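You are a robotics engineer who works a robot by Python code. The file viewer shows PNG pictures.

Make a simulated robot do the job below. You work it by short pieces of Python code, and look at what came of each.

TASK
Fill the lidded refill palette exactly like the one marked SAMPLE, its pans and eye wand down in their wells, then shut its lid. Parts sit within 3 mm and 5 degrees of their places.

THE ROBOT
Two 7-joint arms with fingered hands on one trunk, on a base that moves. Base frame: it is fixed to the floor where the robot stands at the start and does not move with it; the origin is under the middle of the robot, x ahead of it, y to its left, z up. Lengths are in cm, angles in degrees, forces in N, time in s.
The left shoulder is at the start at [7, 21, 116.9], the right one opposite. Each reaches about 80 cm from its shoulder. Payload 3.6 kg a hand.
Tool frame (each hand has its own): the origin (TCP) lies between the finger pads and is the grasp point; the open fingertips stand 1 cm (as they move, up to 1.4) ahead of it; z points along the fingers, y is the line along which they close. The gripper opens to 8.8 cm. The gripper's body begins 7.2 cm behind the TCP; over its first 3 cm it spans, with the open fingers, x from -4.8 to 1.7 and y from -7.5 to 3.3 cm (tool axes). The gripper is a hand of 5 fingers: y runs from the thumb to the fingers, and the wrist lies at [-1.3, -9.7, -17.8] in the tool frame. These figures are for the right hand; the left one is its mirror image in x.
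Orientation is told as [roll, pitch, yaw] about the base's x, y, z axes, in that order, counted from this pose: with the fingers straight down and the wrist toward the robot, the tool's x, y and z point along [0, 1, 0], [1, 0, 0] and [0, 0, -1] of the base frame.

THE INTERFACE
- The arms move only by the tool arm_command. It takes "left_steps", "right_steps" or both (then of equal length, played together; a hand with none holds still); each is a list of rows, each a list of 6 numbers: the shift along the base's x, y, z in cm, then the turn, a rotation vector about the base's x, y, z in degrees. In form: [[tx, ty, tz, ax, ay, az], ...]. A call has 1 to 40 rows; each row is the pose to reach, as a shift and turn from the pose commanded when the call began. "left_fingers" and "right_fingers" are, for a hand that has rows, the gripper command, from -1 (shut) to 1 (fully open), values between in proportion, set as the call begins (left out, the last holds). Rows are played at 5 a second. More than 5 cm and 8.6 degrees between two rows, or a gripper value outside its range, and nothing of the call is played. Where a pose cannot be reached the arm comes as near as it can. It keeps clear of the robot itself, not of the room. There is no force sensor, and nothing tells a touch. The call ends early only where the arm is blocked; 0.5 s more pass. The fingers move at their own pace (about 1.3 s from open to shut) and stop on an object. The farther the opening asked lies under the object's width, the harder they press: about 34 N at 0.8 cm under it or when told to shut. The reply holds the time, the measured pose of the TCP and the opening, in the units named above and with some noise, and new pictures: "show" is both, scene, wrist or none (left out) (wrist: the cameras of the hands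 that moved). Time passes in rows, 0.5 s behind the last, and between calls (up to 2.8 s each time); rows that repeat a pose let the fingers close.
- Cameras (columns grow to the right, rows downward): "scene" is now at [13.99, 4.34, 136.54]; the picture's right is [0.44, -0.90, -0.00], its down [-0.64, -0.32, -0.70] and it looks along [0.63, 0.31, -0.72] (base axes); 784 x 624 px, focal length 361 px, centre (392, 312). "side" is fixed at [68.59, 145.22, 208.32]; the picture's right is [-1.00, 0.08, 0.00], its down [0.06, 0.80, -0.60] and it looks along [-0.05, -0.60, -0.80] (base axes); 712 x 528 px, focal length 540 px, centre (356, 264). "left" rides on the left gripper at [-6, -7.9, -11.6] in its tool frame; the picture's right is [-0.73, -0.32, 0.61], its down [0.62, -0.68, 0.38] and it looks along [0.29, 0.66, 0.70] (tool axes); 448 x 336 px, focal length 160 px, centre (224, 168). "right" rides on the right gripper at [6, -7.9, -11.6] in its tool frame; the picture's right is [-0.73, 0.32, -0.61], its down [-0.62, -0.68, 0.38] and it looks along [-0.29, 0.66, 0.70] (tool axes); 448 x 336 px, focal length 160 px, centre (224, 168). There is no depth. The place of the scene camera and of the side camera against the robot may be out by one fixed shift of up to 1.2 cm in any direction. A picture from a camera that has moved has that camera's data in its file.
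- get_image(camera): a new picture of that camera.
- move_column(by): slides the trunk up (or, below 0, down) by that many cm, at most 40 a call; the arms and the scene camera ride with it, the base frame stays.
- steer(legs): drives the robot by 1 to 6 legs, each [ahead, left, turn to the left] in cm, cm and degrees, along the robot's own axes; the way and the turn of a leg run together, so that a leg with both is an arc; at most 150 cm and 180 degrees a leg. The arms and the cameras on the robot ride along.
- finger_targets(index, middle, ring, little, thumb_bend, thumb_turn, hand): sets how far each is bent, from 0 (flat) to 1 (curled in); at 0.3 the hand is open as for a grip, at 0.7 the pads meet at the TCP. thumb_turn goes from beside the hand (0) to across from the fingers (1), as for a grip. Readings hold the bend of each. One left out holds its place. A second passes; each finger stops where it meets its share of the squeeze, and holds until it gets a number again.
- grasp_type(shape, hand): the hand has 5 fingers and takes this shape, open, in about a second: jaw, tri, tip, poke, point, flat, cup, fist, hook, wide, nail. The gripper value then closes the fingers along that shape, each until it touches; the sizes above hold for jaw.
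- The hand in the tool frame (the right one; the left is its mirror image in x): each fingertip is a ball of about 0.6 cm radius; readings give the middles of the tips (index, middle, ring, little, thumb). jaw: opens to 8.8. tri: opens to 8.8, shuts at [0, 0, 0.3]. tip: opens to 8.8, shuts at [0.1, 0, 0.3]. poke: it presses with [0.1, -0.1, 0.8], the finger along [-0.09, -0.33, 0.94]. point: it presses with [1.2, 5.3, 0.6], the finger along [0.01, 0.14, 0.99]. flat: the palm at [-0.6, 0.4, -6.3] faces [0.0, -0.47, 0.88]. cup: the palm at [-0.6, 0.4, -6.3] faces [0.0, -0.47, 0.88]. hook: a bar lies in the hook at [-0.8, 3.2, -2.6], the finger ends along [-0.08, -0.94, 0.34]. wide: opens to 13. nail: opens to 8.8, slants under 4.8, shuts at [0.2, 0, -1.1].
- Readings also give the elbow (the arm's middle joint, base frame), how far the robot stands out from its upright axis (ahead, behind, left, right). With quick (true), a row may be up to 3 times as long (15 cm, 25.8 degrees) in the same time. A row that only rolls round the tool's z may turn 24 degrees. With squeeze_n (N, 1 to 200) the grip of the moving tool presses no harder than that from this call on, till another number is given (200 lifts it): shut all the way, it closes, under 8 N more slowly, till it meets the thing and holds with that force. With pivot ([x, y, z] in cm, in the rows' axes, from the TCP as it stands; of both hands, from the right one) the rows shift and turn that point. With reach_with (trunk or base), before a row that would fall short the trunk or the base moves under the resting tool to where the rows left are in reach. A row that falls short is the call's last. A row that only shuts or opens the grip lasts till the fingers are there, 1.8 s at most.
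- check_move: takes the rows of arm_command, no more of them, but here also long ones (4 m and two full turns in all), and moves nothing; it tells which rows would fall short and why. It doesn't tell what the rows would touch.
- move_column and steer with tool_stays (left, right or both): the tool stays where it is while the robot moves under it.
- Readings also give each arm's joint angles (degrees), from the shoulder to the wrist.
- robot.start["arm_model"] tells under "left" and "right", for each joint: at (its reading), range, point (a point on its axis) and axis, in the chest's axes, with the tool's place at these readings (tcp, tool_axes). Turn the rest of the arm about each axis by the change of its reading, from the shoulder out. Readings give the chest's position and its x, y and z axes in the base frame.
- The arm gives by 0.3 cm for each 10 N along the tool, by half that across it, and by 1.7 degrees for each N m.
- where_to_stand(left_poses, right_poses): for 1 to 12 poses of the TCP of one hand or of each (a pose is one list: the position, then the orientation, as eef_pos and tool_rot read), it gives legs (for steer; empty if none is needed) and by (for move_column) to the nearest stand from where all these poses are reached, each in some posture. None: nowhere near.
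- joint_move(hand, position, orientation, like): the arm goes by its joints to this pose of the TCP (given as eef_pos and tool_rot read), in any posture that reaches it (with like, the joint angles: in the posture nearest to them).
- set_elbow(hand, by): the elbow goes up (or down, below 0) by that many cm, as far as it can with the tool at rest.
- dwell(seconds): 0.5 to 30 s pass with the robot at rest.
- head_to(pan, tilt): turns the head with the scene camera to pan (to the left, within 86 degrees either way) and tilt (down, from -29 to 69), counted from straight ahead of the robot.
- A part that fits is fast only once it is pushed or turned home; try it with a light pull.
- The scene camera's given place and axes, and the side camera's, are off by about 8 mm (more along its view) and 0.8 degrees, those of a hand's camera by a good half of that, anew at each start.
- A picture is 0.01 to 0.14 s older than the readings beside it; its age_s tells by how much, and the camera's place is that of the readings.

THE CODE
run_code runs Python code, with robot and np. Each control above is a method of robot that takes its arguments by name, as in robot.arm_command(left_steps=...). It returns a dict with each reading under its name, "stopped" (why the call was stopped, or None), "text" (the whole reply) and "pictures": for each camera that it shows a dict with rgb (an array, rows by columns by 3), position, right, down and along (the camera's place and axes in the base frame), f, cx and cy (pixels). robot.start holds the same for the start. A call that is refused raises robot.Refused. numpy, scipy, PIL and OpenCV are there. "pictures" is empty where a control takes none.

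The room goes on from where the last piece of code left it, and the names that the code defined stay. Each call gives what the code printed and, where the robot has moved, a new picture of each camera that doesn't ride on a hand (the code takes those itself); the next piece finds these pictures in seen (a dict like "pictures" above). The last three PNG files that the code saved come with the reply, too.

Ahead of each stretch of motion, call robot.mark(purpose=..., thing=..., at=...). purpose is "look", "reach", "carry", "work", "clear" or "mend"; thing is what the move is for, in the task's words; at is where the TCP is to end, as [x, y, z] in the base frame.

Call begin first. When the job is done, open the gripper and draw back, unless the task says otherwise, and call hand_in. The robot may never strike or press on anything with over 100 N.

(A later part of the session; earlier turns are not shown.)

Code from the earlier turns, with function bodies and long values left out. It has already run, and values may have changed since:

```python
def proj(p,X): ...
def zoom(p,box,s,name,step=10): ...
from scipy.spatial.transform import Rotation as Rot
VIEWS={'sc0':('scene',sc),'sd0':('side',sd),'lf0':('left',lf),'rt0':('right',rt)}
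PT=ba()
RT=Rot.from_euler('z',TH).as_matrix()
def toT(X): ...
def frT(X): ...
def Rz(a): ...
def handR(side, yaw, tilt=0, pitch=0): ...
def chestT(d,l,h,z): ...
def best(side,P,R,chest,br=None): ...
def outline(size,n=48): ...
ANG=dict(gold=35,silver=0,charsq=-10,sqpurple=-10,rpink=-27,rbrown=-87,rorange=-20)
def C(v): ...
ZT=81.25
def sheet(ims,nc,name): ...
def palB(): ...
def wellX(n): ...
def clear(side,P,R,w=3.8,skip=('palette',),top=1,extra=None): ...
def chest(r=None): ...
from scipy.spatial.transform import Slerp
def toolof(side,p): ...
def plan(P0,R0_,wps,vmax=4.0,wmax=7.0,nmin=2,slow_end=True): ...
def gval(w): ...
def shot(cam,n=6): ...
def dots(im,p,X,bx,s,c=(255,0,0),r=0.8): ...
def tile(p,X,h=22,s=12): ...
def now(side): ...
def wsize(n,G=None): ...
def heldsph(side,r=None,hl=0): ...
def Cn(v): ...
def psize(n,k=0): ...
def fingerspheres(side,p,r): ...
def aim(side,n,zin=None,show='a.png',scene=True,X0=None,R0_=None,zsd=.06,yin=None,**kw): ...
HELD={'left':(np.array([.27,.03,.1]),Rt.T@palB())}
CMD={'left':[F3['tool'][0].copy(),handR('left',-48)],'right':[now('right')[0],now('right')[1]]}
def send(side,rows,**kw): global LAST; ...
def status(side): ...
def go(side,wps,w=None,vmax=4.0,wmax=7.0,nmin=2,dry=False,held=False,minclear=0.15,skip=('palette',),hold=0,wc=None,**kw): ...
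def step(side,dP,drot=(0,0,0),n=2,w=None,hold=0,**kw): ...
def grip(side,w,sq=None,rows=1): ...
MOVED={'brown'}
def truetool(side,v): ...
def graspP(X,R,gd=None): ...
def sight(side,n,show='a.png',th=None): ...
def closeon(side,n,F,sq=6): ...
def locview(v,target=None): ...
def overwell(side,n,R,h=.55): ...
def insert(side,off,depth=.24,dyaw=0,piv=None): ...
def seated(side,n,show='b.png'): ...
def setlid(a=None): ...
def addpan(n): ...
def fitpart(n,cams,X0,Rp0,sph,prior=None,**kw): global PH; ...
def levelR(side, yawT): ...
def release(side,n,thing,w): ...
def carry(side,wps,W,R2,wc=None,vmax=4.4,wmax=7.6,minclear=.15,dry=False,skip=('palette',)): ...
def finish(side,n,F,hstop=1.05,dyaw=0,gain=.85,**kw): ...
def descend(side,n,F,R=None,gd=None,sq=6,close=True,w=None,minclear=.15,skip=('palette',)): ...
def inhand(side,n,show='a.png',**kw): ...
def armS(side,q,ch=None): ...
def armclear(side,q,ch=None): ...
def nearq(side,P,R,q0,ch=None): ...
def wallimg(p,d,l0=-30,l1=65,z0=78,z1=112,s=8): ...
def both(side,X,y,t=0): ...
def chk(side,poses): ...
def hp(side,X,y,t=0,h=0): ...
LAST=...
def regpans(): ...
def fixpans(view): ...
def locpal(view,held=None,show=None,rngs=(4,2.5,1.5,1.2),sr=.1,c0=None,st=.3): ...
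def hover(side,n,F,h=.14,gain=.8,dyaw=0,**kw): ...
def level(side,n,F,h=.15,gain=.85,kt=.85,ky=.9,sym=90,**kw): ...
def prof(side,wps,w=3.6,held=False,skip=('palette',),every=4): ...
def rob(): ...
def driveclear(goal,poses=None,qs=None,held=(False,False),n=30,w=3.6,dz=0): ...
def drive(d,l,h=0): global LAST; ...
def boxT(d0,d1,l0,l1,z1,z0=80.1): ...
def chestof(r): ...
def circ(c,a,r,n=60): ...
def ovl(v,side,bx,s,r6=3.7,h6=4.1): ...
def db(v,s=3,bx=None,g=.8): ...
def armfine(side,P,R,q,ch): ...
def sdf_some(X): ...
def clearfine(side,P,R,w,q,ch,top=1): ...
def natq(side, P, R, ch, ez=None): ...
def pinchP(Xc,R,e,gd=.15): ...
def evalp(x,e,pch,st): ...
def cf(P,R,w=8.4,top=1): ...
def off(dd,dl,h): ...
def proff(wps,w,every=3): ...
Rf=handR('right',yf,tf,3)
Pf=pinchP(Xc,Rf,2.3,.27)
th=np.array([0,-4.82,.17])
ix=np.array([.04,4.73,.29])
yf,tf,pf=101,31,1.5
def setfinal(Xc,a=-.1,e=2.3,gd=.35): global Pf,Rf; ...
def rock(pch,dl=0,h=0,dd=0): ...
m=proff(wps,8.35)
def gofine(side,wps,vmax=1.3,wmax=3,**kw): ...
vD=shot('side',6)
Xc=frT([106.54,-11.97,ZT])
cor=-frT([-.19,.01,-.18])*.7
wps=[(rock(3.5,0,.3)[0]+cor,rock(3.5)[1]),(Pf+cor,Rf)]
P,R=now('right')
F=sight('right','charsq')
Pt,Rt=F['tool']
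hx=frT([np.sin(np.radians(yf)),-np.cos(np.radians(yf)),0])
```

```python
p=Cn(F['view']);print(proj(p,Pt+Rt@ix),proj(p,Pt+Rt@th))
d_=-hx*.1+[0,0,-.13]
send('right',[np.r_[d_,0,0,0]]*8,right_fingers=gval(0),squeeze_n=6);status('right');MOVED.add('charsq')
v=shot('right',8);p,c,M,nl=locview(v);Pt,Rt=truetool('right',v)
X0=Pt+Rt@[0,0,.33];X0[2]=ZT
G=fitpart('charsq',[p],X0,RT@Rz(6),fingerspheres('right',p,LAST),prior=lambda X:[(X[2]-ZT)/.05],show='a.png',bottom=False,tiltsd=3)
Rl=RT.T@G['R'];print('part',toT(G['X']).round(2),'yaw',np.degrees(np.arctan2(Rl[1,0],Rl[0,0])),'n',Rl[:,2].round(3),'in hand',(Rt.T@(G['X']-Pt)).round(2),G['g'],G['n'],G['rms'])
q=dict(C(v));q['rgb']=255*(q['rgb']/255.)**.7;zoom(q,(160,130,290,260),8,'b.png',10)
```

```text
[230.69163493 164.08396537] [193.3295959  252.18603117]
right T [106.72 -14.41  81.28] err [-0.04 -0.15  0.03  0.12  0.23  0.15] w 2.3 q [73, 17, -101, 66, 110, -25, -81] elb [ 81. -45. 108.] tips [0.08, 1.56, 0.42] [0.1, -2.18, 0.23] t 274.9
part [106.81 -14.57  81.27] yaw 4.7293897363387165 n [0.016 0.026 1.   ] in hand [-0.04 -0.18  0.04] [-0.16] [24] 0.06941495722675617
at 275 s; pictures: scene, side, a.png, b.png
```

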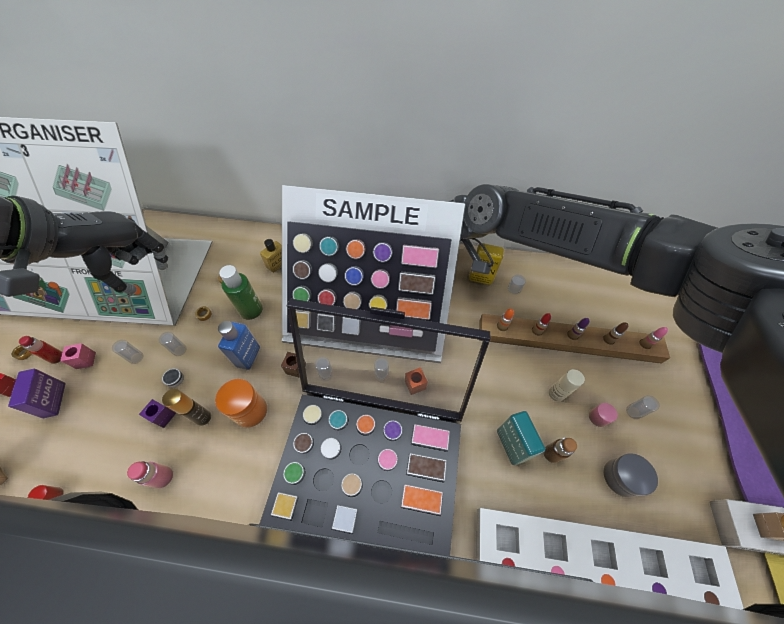

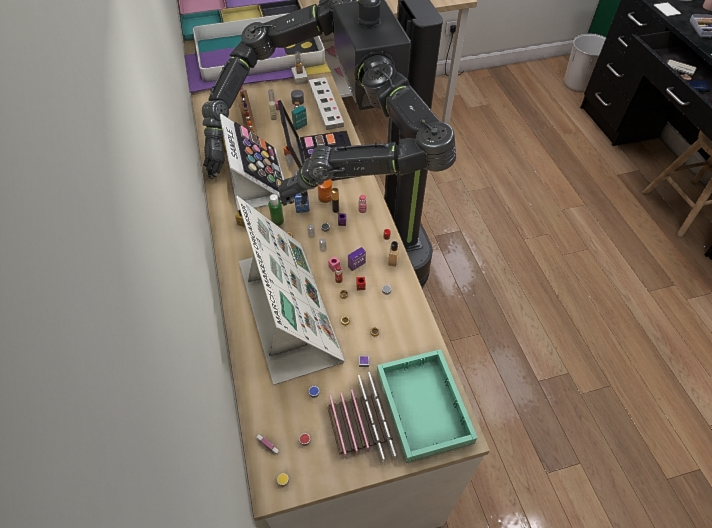

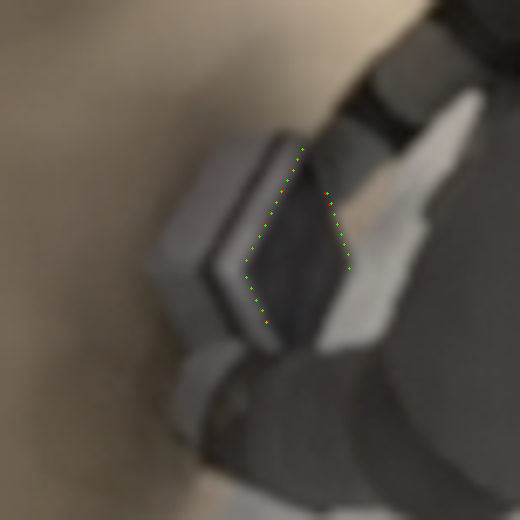

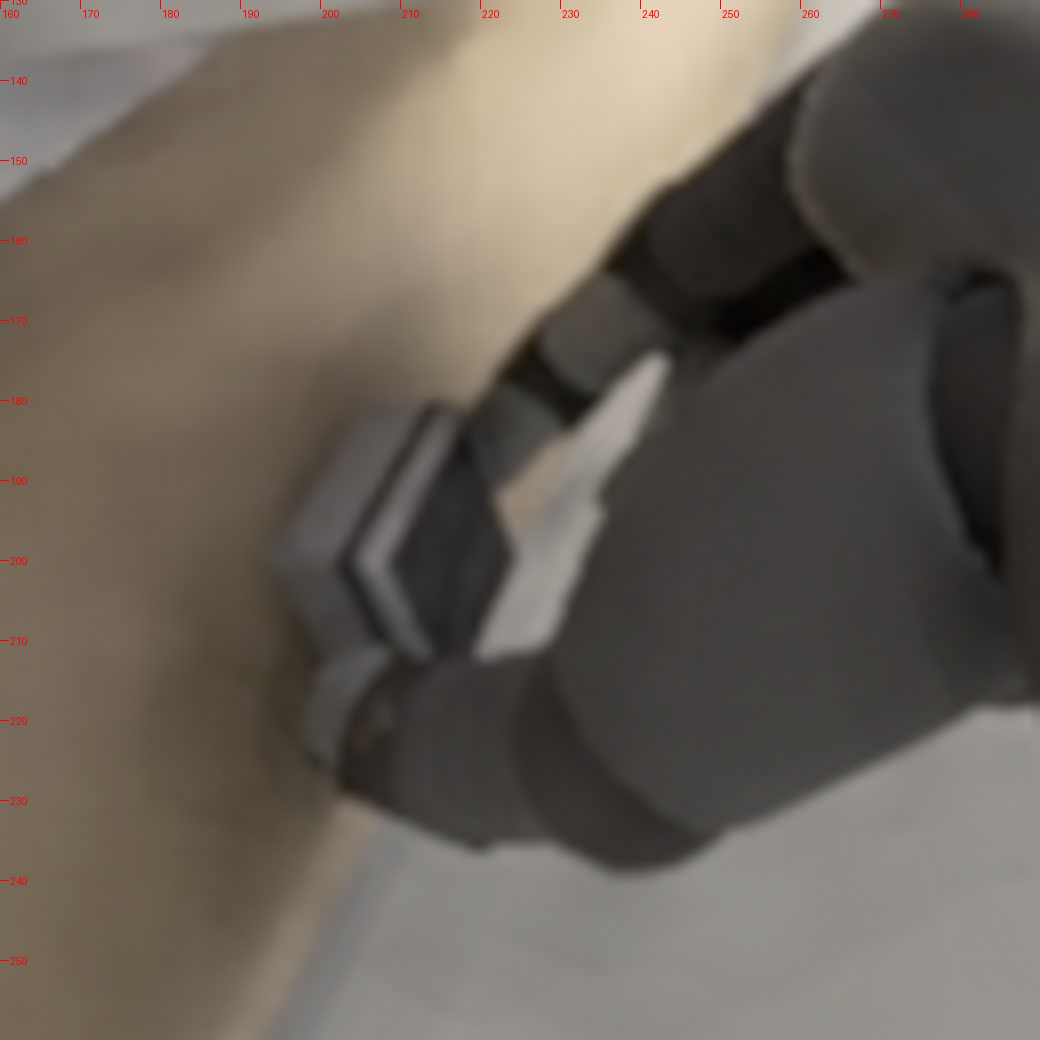

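```python
r=robot.get_image(camera='right');print([k for k in r if k!='pictures'][:8]);print(r.get('right_fingertips'),r.get('right_width'),r.get('time_s'))
HELD['right']=(Rt.T@(G['X']-Pt),Rt.T@G['R'])
Pc,Rc=CMD['right']
def oc(dd,dl,h): return Pc+frT([dd,dl,h])
wps=[(oc(0,-.5,.7),Rc),(oc(-.15,-3,2.8),Rc),(oc(-.45,-8.3,8),Rc),(oc(-2,-15,14),handR('right',96,30,1.5))]
proff(wps,2.6)
# placing stand and the carrying pose
Xh,Rh=HELD['right'];Rl=palB().T@Rc@Rh;yw=np.degrees(np.arctan2(Rl[1,0],Rl[0,0]));print('pan yaw vs palette',yw)
yp=yf-90-yw;R2=handR('right',yp,tf,pf);W=overwell('right','charsq',R2,.45);print(yp,toT(W),clear('right',W-[0,0,.7],R2,3.6,top=4))
for st in [(22,40,0),(18,40,0),(20,46,0),(24,46,0),(24,40,-20),(26,44,-25),(24,34,-30),(28,40,-35)]:
    ch2=chestT(*st,116.5);q,m=natq('right',W,R2,ch2);print(st,None if q is None else (q.round().astype(int).tolist(),round(m),armclear('right',q,ch2)),round(best('right',W,R2,ch2,-1)[1]))
```

```text
['stopped', 'text', 'taken']
None None None
0.9:sample/wri 0.9:sample/wri 1.0:wall/cur 1.1:wall/cur 1.1:wall/cur 1.2:wall/cur 1.2:wall/cur 1.3:wall/cur 1.3:wall/cur 1.4:wall/cur 1.5:wall/cur 1.7:sample/pal 1.9:sample/pal 2.1:wall/cur 2.2:wall/cur 2.4:wall/cur 2.6:wall/cur
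pan yaw vs palette 7.438149599558182
3.561850400441818 [60.76040079 -6.61710184 82.6783015 ] [(1.52, 'w_green', 'index'), (1.68, 'w_gold', 'index'), (1.7, 'w_silver', 'thumb'), (2.36, 'w_tan', 'index')]
(22, 40, 0) ([71, 92, -111, 124, 7, -54, 60], 20, (14.1, 'palette')) 20
(18, 40, 0) ([55, 87, -91, 117, 12, -53, 56], 27, (14.1, 'palette')) 27
(20, 46, 0) ([65, 93, -102, 112, 12, -42, 54], 32, (14.1, 'palette')) 32
(24, 46, 0) ([49, 99, -92, 118, 4, -41, 62], 26, (14.1, 'palette')) 26
(24, 40, -20) ([61, 66, -92, 116, 14, -58, 44], 23, (14.0, 'palette')) 26
(26, 44, -25) ([60, 65, -88, 111, 18, -51, 36], 30, (14.0, 'palette')) 32
(24, 34, -30) ([60, 46, -89, 113, 14, -68, 40], 13, (14.0, 'palette')) 19
(28, 40, -35) ([61, 51, -89, 111, 16, -58, 34], 23, (13.9, 'palette')) 28
at 275 s; pictures: none, as the robot has not moved
```

```python
wps=[(oc(0,-.7,.6),Rc),(oc(-.15,-3.2,2.7),Rc),(oc(-.45,-8.5,8),Rc)]
wps2=[(oc(-2,-15,14),handR('right',96,31,1.5)),(frT([98,-45,96]),handR('right',62,31,1.5)),(frT([87,-68.5,95]),handR('right',6,31,1.5))]
rows1,X1,R1=plan(Pc,Rc,wps+wps2,4.0,7.0)
# one flowing path: slow in the slot, at full pace outside it
def timed(side,wps,speeds,wmax=7.0):
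    P0_,R0_=CMD[side];Ps=np.array([P0_]+[w[0] for w in wps]);Rs=Rot.from_matrix([R0_]+[w[1] for w in wps])
    dl=np.linalg.norm(np.diff(Ps,axis=0),axis=1);da=np.degrees((Rs[1:]*Rs[:-1].inv()).magnitude());s=np.r_[0,np.cumsum(np.maximum(dl/np.array(speeds),da/wmax))]
    n=int(np.ceil(s[-1]+1));t=np.linspace(0,n,801);v=np.minimum(1,(n-t)/2);c=np.cumsum(v);c=(c-c[0])/(c[-1]-c[0]);u=np.interp(np.arange(1,n+1),t,c)*s[-1]
    X=np.stack([np.interp(u,s,Ps[:,i]) for i in range(3)],1);R=Slerp(s,Rs)(np.minimum(u,s[-1]))
    return np.c_[X-P0_,np.degrees((R*Rot.from_matrix(R0_).inv()).as_rotvec())],X,R.as_matrix()
rows,X,Rs=timed('right',wps+wps2,[.5,1.0,1.7,2.8,3.8,4.0])
print(len(rows),[(cf(x,r,2.6)[0]) for x,r in zip(X,Rs)])
ck=robot.check_move(right_steps=rows.round(3).tolist());print(ck['text'][:300])
q=natq('right',X[-1],Rs[-1],chest())[0];print(q.round());driveclear((21,45,0),{'right':(X[-1],Rs[-1])},{'right':q},held=(False,True))
assert ck['text'].startswith('every row is in reach')
robot.mark(purpose='carry',thing='charcoal square pan',at=W.round(1).tolist())
send('right',rows);status('right')
G2=inhand('right','charsq')
```

```text
27 [0.96, 0.96, 1.01, 1.05, 1.1, 1.16, 1.23, 1.3, 1.36, 1.55, 1.98, 2.41, 2.9, 4.08, 5.29, 6.53, 7.79, 9.08, 9.27, 9.62, 10.49, 11.84, 13.06, 13.94, 15.5, 16.96, 17.47]
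every row is in reach
right fingertips at the last pose, as now bent (base frame): [[100.3, -49.6, 94.7], [98.0, -48.6, 98.8], [97.9, -49.5, 100.1], [97.9, -50.0, 101.0], [96.7, -50.6, 94.6]]
[ 72. 103. -88. 124.  37. -51.  29.]
left hand ((5.72, 'march', 'curled'), np.float64(0.0)) arm ((18.3, 'march'), np.float64(0.0)) ends [59.2 82.9 94.8]
right hand ((4.28, 'lidR', 'index'), np.float64(0.62)) arm ((15.6, 'lidR'), np.float64(0.45)) ends [62.3 -5.4 95. ]
right T [ 86.89 -68.39  95.02] err [-0.11  0.11  0.02 -0.2  -0.07  0.19] w 1.92 q [104, 105, -114, 125, 38, -56, 21] elb [ 48. -69. 115.] tips [0.07, 1.27, 0.31] [0.06, -2.11, 0.35] t 280.8
in hand [-0.01 -0.18  0.12] was [-0.04 -0.18  0.04] tilt 2.5 [-0.18] [24]
at 281 s; pictures: scene, side, a.png
```

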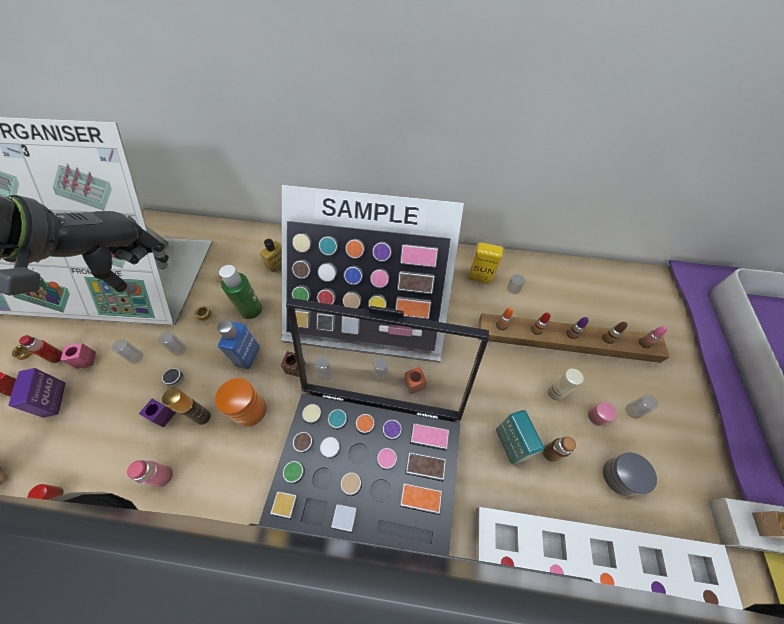

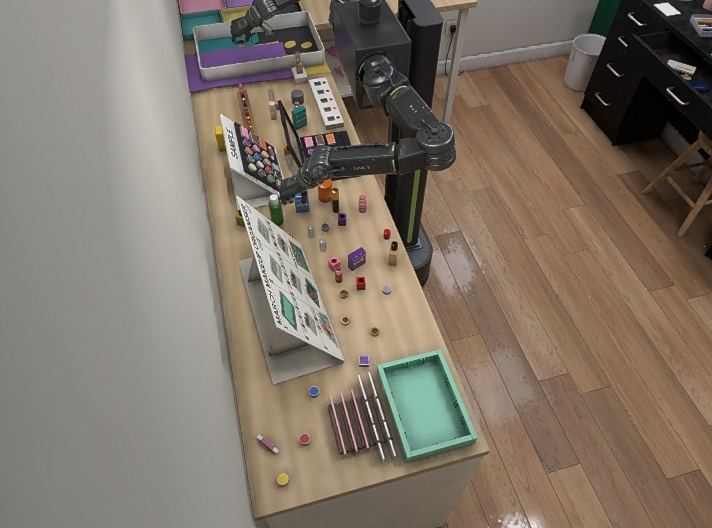

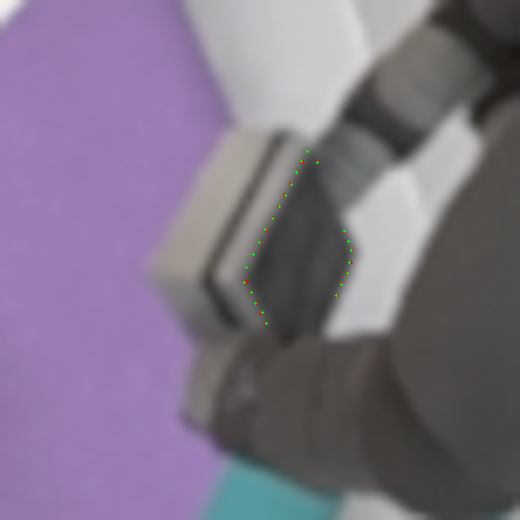

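```python
drive(21,45,0)
robot.mark(purpose='look',thing='refill palette',at=CMD['right'][0].round(1).tolist())
LAST=robot.head_to(pan=-42,tilt=52)
G2=inhand('right','charsq');Pt,Rt=toolof('right',VIEWS[list(VIEWS)[-1]][1]);Rl=palB().T@G2['R'];print('pan yaw',np.degrees(np.arctan2(Rl[1,0],Rl[0,0])),Rl[:,2].round(3))
vs=shot('scene',8);ps,cs,ne,e=locpal(vs,heldsph('right'),rngs=(4,2.5,1.5,1.2));print(cs.round(2),ne,e)
```

```text
stopped None robot [20.99 44.26 -0.5 ] t 284.6
left T [59.56 82.05 94.76] err [-0.04 -0.08 -0.14 -0.27 -0.24 -0.27] w 3.22 q [71, 104, -83, 127, 90, -41, -4] elb [ 24.  96. 119.] tips [-0.02, 2.43, 0.41] [0.13, -2.37, 0.26] t 284.6
right T [61.81 -6.03 94.95] err [-0.11  0.11  0.02 -0.2  -0.07  0.19] w 1.92 q [104, 105, -114, 125, 38, -56, 21] elb [ 23.  -7. 115.] tips [0.07, 1.27, 0.31] [0.06, -2.11, 0.35] t 284.6
in hand [-0.07 -0.18  0.19] was [-0.04 -0.18  0.04] tilt 1.2 [-0.15] [24]
pan yaw -86.7010156695515 [-0.007 -0.019  1.   ]
[-0.22  0.09  0.03  0.01  0.01 -0.03] 9356 0.053123543264354145
at 286 s; pictures: scene, side, a.png
```

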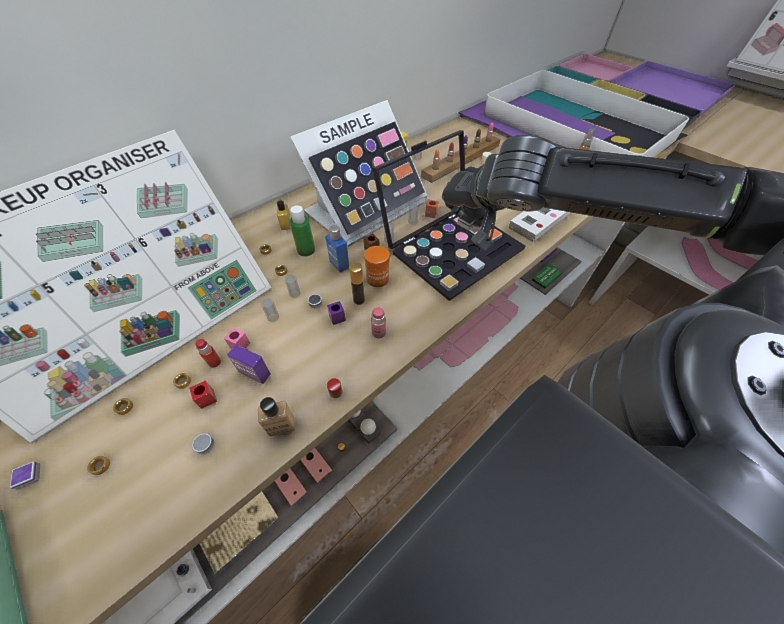

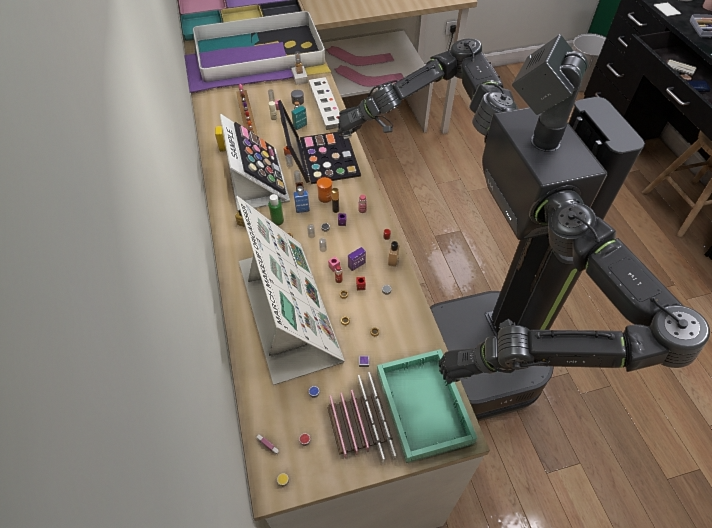

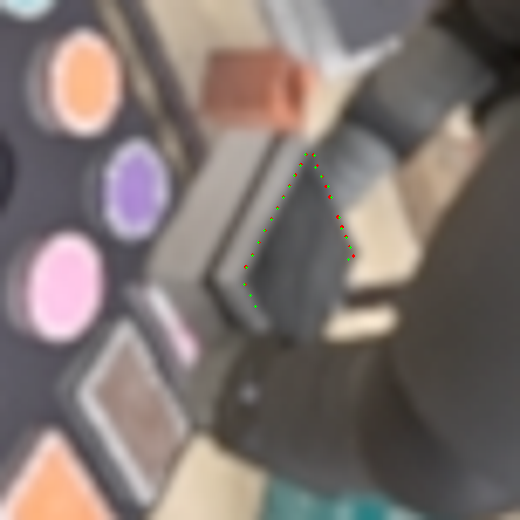

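```python
HELD['right']=(Rt.T@(G2['X']-Pt),Rt.T@G2['R']);Pc,Rc=CMD['right']
R2=Rz(-3.0)@Rc;W=overwell('right','charsq',R2,.55)
wps=[(W+frT([.1,0,3]),R2)];prof('right',wps,2.6,True)
robot.mark(purpose='carry',thing='charcoal square pan',at=W.round(1).tolist())
carry('right',wps,W,R2)
F=aim('right','charsq',tiltsd=4,zsd=.12);HELD['right']=F['hand']
zoom(C(list(VIEWS)[-2]),(100,80,330,300),4,'b.png',0)
```

```text
11.1:w_gold/hel 10.3:w_gold/hel 9.7:w_gold/hel 8.9:w_gold/hel 8.2:w_gold/hel 7.6:w_gold/hel 6.9:w_gold/hel 6.2:w_gold/hel 5.5:w_gold/hel 4.9:w_gold/hel 4.2:w_gold/hel 3.6:w_silve/hel 3.3:w_silve/hel
rows 9 clear ((1.3, 'w_silver', 'held'), '50/51') 
right T [60.69 -6.58 82.92] err [-0.07 -0.06  0.02 -0.1   0.19  0.32] w 1.92 q [93, 95, -130, 116, 11, -46, 54] elb [ 27.  -7. 115.] tips [0.07, 1.27, 0.31] [0.06, -2.11, 0.35] t 288.3
ri173 c[-0.06  0.1   0.11 -0.02  0.   -0.11] n5275 e0.09 | sc174 c[-0.22  0.1   0.02] n9113 e0.05
 bottom-well [-0.31  0.34  0.81] normal [-0.01  -0.028  1.   ] yaw -86.3 in hand [ 0.1  -0.34 -0.13] was [-0.07 -0.18  0.19] g [-0.19 -0.24] [25, 18, 15, 17] rms 0.12 tool rel well [0.04 0.18 1.96]
at 288 s; pictures: scene, side, a.png, b.png
```

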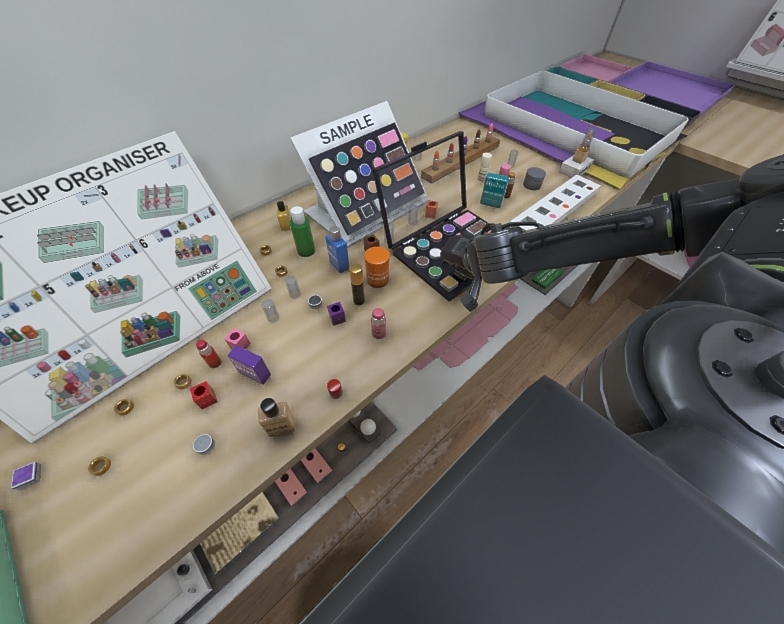

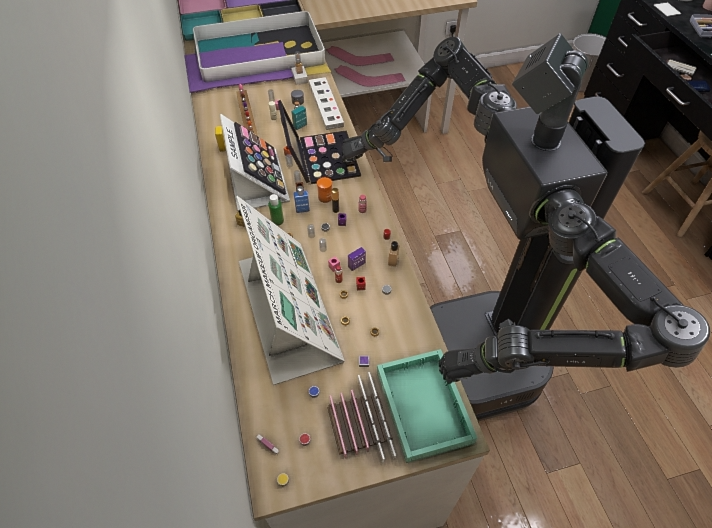

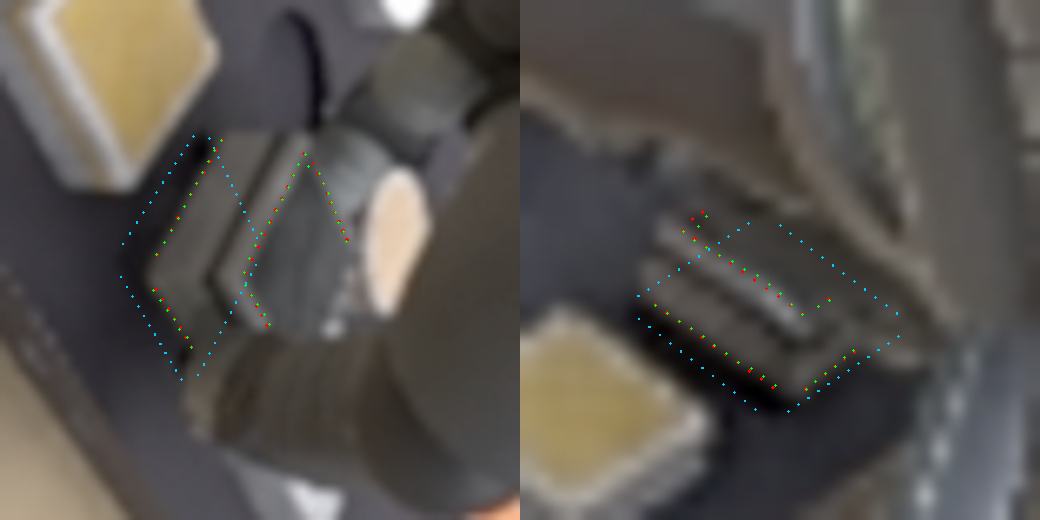

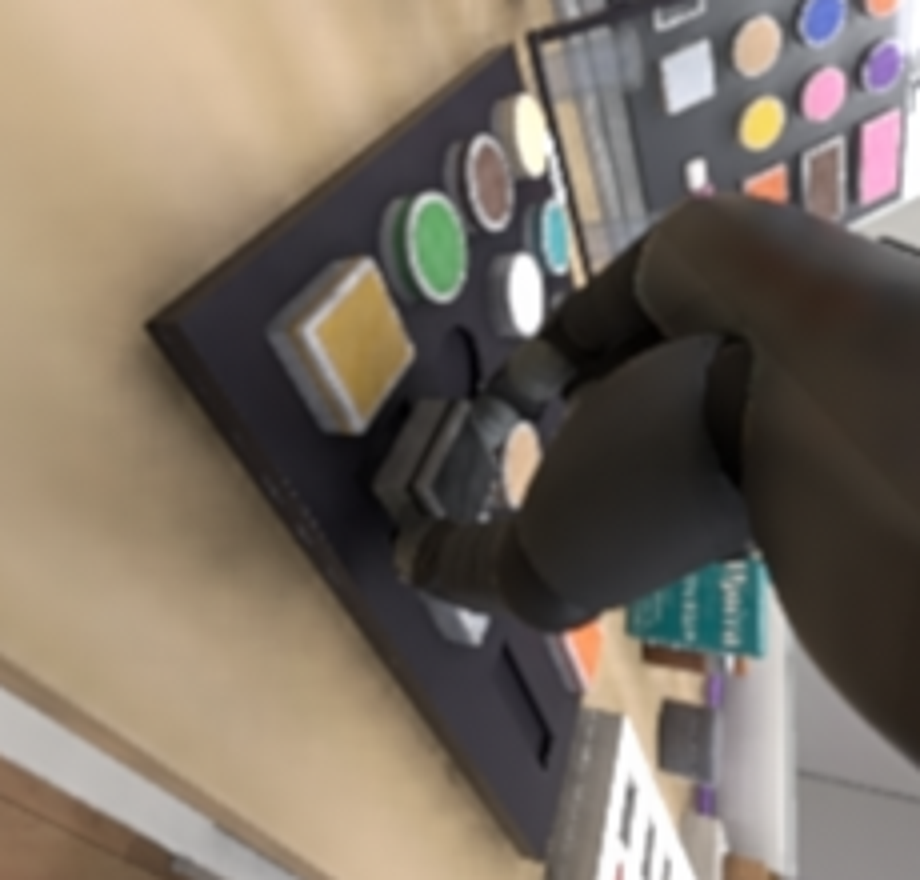

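```python
ymid=(LAST['right_fingertips'][0][1]+LAST['right_fingertips'][4][1])/2+.05
F=level('right','charsq',F,h=.2,gain=.8,kt=.5,ky=.85,zsd=.08,yin=ymid,tiltsd=4)
for kw in [dict(scene=False,zsd=.3,yin=ymid),dict(zsd=.5)]:
    aim('right','charsq',show=None,tiltsd=4,**kw)
```

```text
rot [-0.8  0.3 -3.1] shift [ 0.25 -0.27 -0.61]
right T [60.98 -6.9  82.31] err [-0.01 -0.1   0.02 -0.25 -0.08  0.27] w 1.92 q [93, 92, -131, 115, 10, -49, 58] elb [ 28.  -7. 115.] tips [0.07, 1.27, 0.31] [0.06, -2.11, 0.35] t 289.1
ri175 c[-0.05  0.23  0.02  0.05  0.06 -0.04] n4262 e0.07 | sc176 c[-0.25  0.08  0.05] n11098 e0.03
 bottom-well [0.03 0.02 0.15] normal [ 0.011 -0.008  1.   ] yaw -91.1 in hand [ 0.06 -0.34 -0.11] was [ 0.1  -0.34 -0.13] g [-0.16 -0.12] [22, 12, 14, 17] rms 0.15 tool rel well [ 0.39 -0.08  1.29]
ri177 c[-0.05  0.23  0.02  0.04  0.06 -0.05] n4257 e0.07
 bottom-well [0.02 0.05 0.16] normal [ 0.016 -0.022  1.   ] yaw -91.3 in hand [ 0.06 -0.34 -0.13] was [ 0.06 -0.34 -0.11] g [-0.15] [22, 14] rms 0.1 tool rel well [ 0.39 -0.08  1.3 ]
ri178 c[-0.05  0.23  0.02  0.03  0.06 -0.04] n4258 e0.07 | sc179 c[-0.21  0.07  0.02] n9099 e0.03
 bottom-well [ 0.1  -0.04  0.09] normal [ 0.008 -0.01   1.   ] yaw -90.5 in hand [ 0.03 -0.28 -0.03] was [ 0.06 -0.34 -0.11] g [-0.17 -0.12] [23, 13, 14, 17] rms 0.13 tool rel well [ 0.39 -0.08  1.29]
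at 289 s; pictures: scene, side, a.png
```

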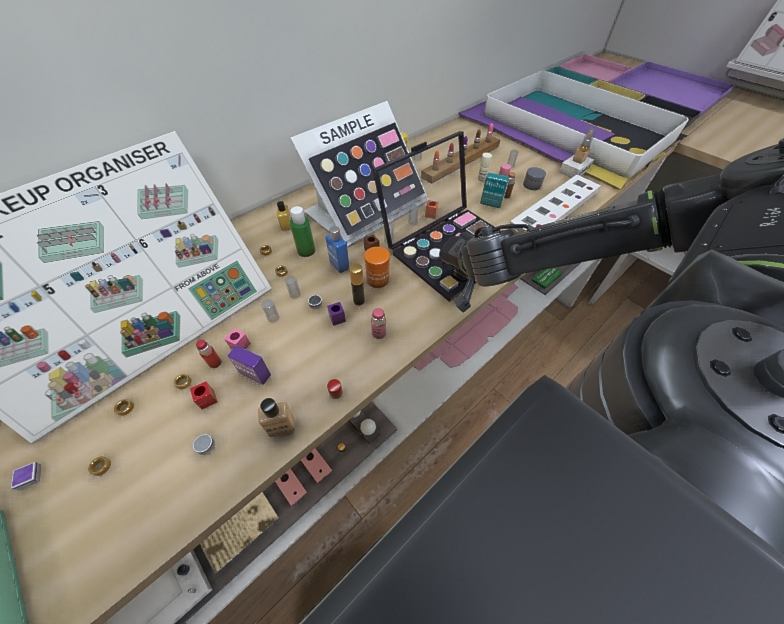

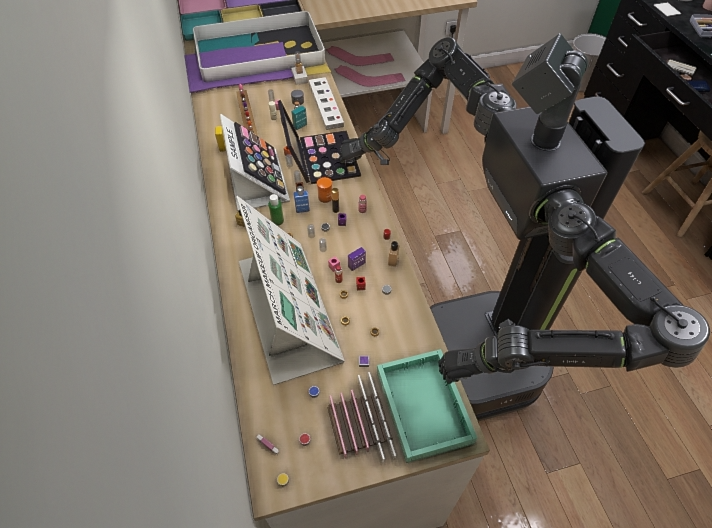

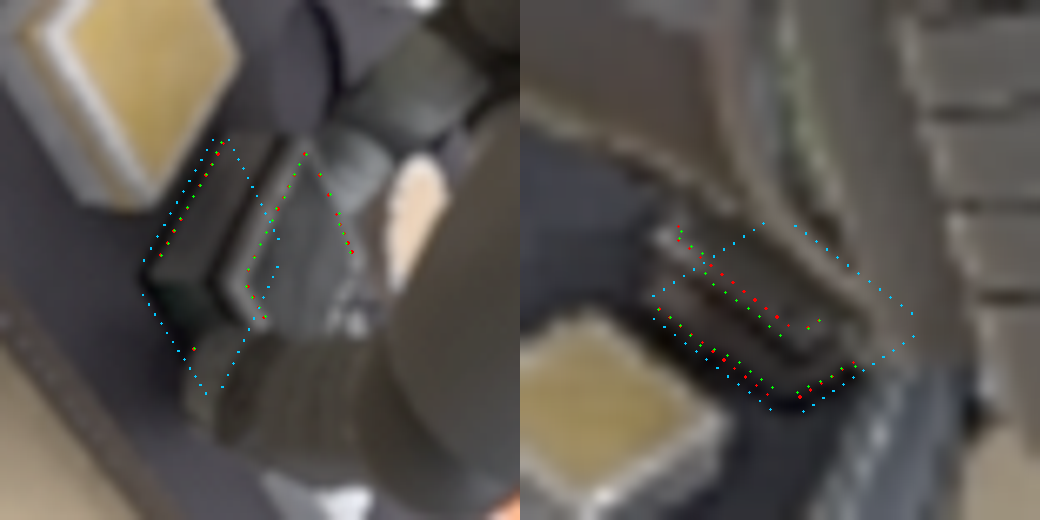

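```python
F['off']=np.array([.06,.0,.13])
F=finish('right','charsq',F,.98,dyaw=.8,yin=ymid)
p=Cn(list(VIEWS)[-2]);q=dict(p);q['rgb']=(255*(p['rgb']/255.)**.55);im,bx=tile(q,wellX('charsq')+[0,0,.5],42,12);dots(im,p,wellX('charsq')+outline(wsize('charsq'))[0]@palB()[:,:2].T,bx,12,(0,200,255),.8);im.save('b.png')
```

```text
right T [60.87 -6.72 82.14] err [-0.06  0.08  0.16 -0.15 -0.07 -0.14] w 1.92 q [92, 92, -131, 115, 9, -48, 59] elb [ 29.  -7. 115.] tips [0.07, 1.27, 0.31] [0.0, -1.99, 0.36] t 289.9
ri180 c[-0.04  0.08  0.1  -0.07  0.1   0.04] n5247 e0.07 | sc181 c[-0.23  0.08  0.04] n10103 e0.04
 bottom-well [-0.1   0.22  0.05] normal [-0.008  0.03   1.   ] yaw -88.8 in hand [ 0.13 -0.36 -0.19] was [ 0.06 -0.34 -0.11] g [-0.21 -0.02] [27, 17] rms 0.12 tool rel well [0.27 0.06 1.16]
at 290 s; pictures: scene, side, a.png, b.png
```

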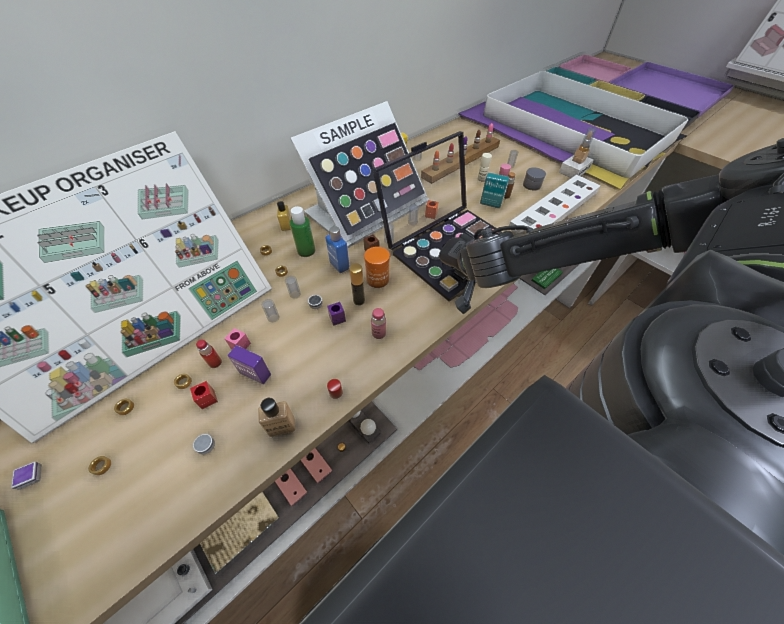

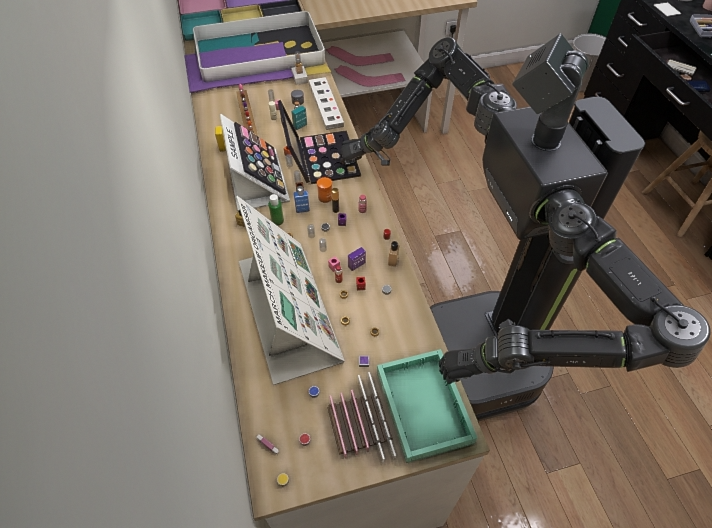

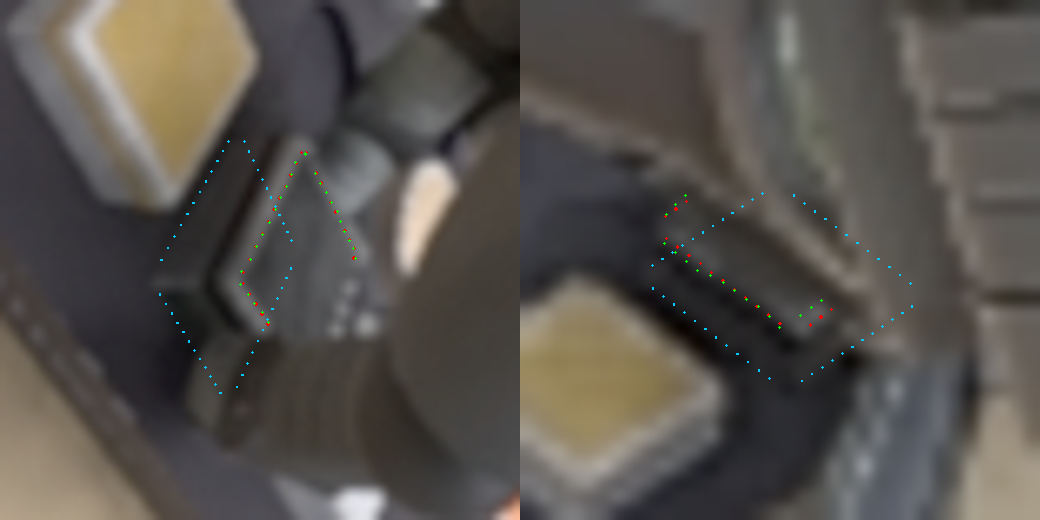

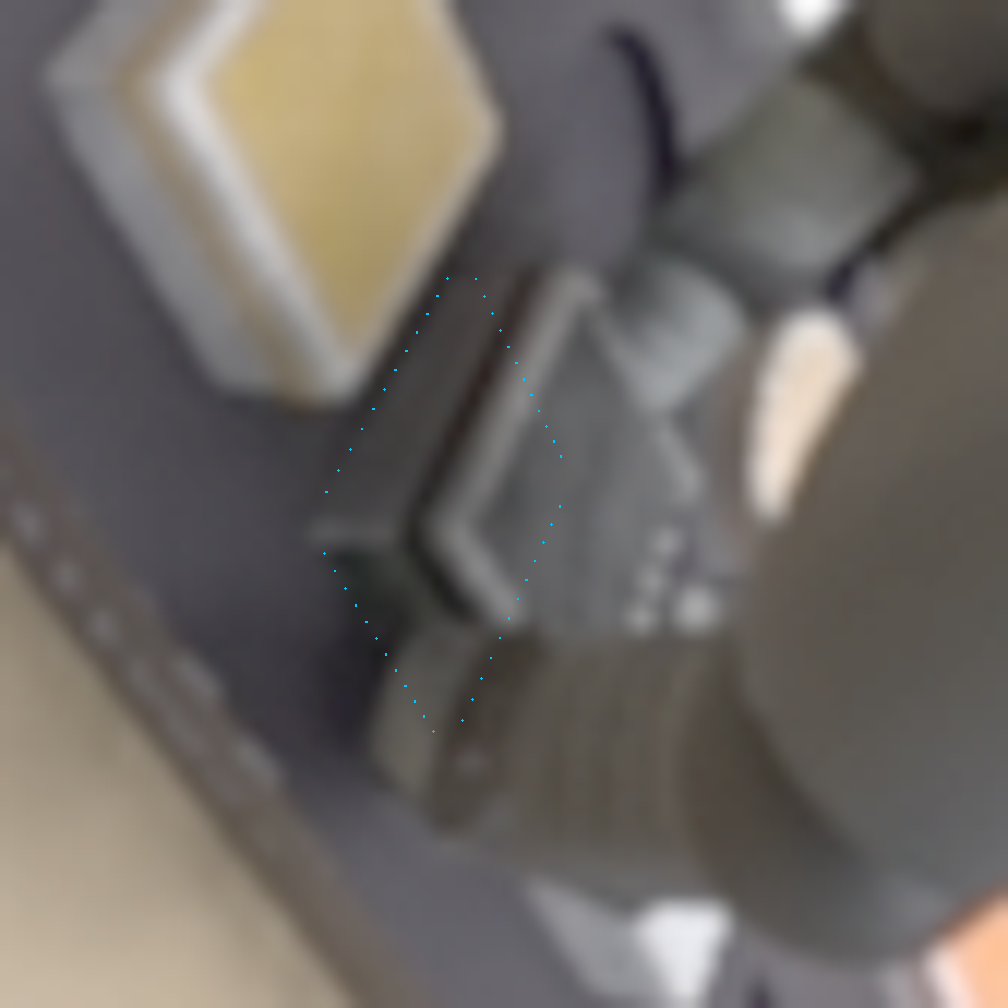

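```python
vN=shot('right',30);ims=[]
for v in('ri173','ri178',vN):
    q=dict(C(v));a=q['rgb'].astype(float);ref=a[225:232,215:230].mean();q['rgb']=(255*((a/ref*.16).clip(0,1))**.6*1.25).clip(0,255)
    ims.append(zoom(q,(184,170,234,225),10,None,5))
sheet(ims,3,'a.png')
for v in('ri173','ri178',vN):
    g=C(v)['rgb'].mean(-1);print(v,'row193',np.round(g[192:195,192:216].mean(0)).astype(int).tolist());print(v,'row199',np.round(g[199:201,188:214].mean(0)).astype(int).tolist())
```

```text
ri173 row193 [12, 12, 12, 13, 17, 29, 42, 48, 50, 52, 55, 57, 53, 40, 30, 42, 60, 69, 68, 59, 46, 44, 47, 49]
ri173 row199 [14, 10, 9, 9, 12, 24, 38, 45, 47, 49, 51, 53, 56, 50, 34, 29, 46, 61, 68, 67, 51, 34, 31, 35, 41, 45]
ri178 row193 [16, 16, 15, 10, 7, 12, 21, 23, 23, 24, 26, 27, 25, 18, 12, 21, 39, 57, 71, 67, 48, 42, 46, 49]
ri178 row199 [25, 25, 23, 18, 10, 10, 23, 30, 30, 30, 30, 30, 29, 25, 16, 9, 18, 32, 52, 69, 65, 44, 30, 33, 40, 45]
ri182 row193 [19, 19, 20, 19, 17, 15, 16, 19, 20, 21, 21, 22, 21, 14, 11, 20, 40, 59, 68, 59, 46, 43, 46, 49]
ri182 row199 [27, 26, 25, 23, 22, 21, 21, 21, 22, 22, 23, 24, 25, 22, 14, 12, 24, 37, 49, 54, 45, 33, 29, 34, 39, 43]
at 290 s; pictures: a.png
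```

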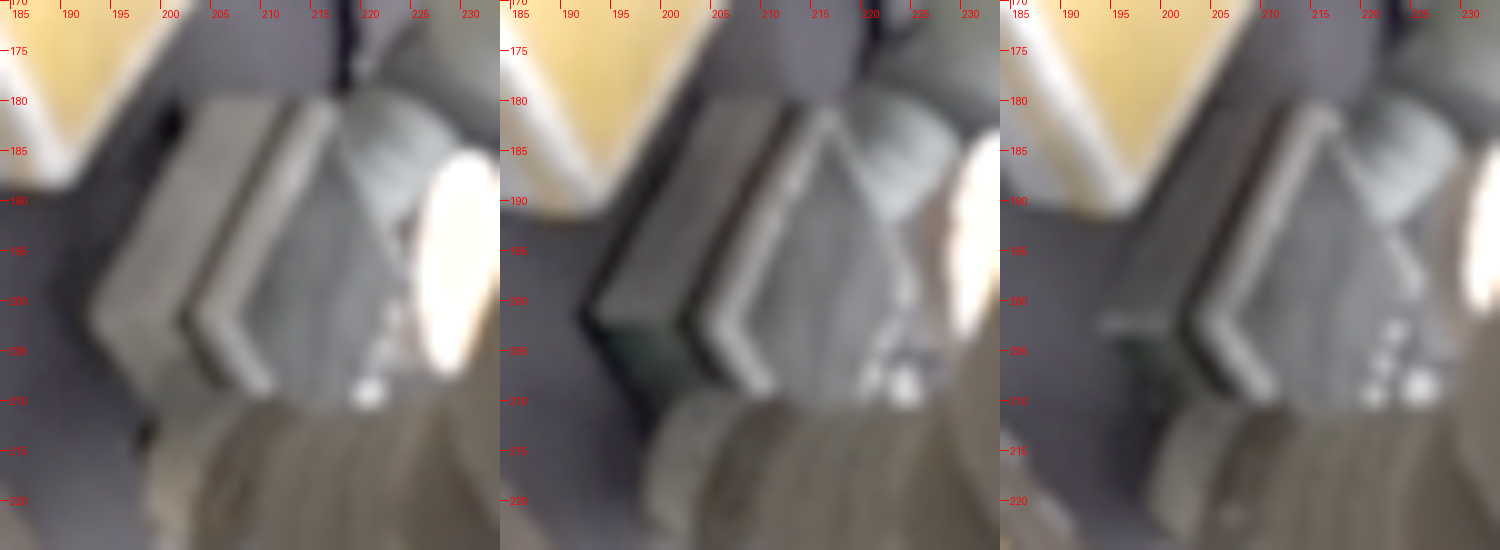

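```python
step('right',palB()@[.06,-.13,.08],(0,0,-.5),n=2,hold=1)
F=aim('right','charsq',tiltsd=3,zsd=.06,yin=ymid,show='b.png')
vN2=shot('right',20);ims=[]
for v in('ri178',vN,vN2):
    q=dict(C(v));a=q['rgb'].astype(float);ref=a[225:232,215:230].mean();q['rgb']=(255*((a/ref*.16).clip(0,1))**.6*1.25).clip(0,255)
    ims.append(zoom(q,(184,170,234,225),10,None,5))
sheet(ims,3,'a.png')
for v in(vN2,):
    g=C(v)['rgb'].mean(-1);print(v,'row193',np.round(g[192:195,192:216].mean(0)).astype(int).tolist());print(v,'row199',np.round(g[199:201,188:214].mean(0)).astype(int).tolist())
```

```text
right T [60.89 -6.78 82.19] err [-0.1   0.15  0.13 -0.19  0.29 -0.08] w 1.92 q [92, 92, -131, 114, 10, -49, 58] elb [ 29.  -7. 115.] tips [0.07, 1.27, 0.31] [0.07, -2.16, 0.29] t 290.6
ri183 c[-0.04  0.02  0.04  0.03 -0.01  0.01] n5255 e0.08 | sc184 c[-0.22  0.08  0.03] n9102 e0.04
 bottom-well [-0.09 -0.12  0.2 ] normal [-0.023  0.236  0.972] yaw -85.7 in hand [ 0.1  -0.39 -0.22] was [ 0.13 -0.36 -0.19] g [-0.07 -0.13] [21, 11, 15, 12] rms 0.18 tool rel well [ 0.28 -0.03  1.23]
ri185 row193 [18, 18, 17, 15, 13, 15, 19, 22, 21, 21, 22, 24, 22, 15, 10, 20, 36, 48, 57, 54, 45, 43, 46, 48]
ri185 row199 [26, 24, 23, 22, 20, 14, 15, 22, 25, 26, 27, 28, 29, 25, 15, 9, 18, 33, 52, 68, 63, 42, 30, 33, 40, 44]
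at 291 s; pictures: scene, side, b.png, a.png
```

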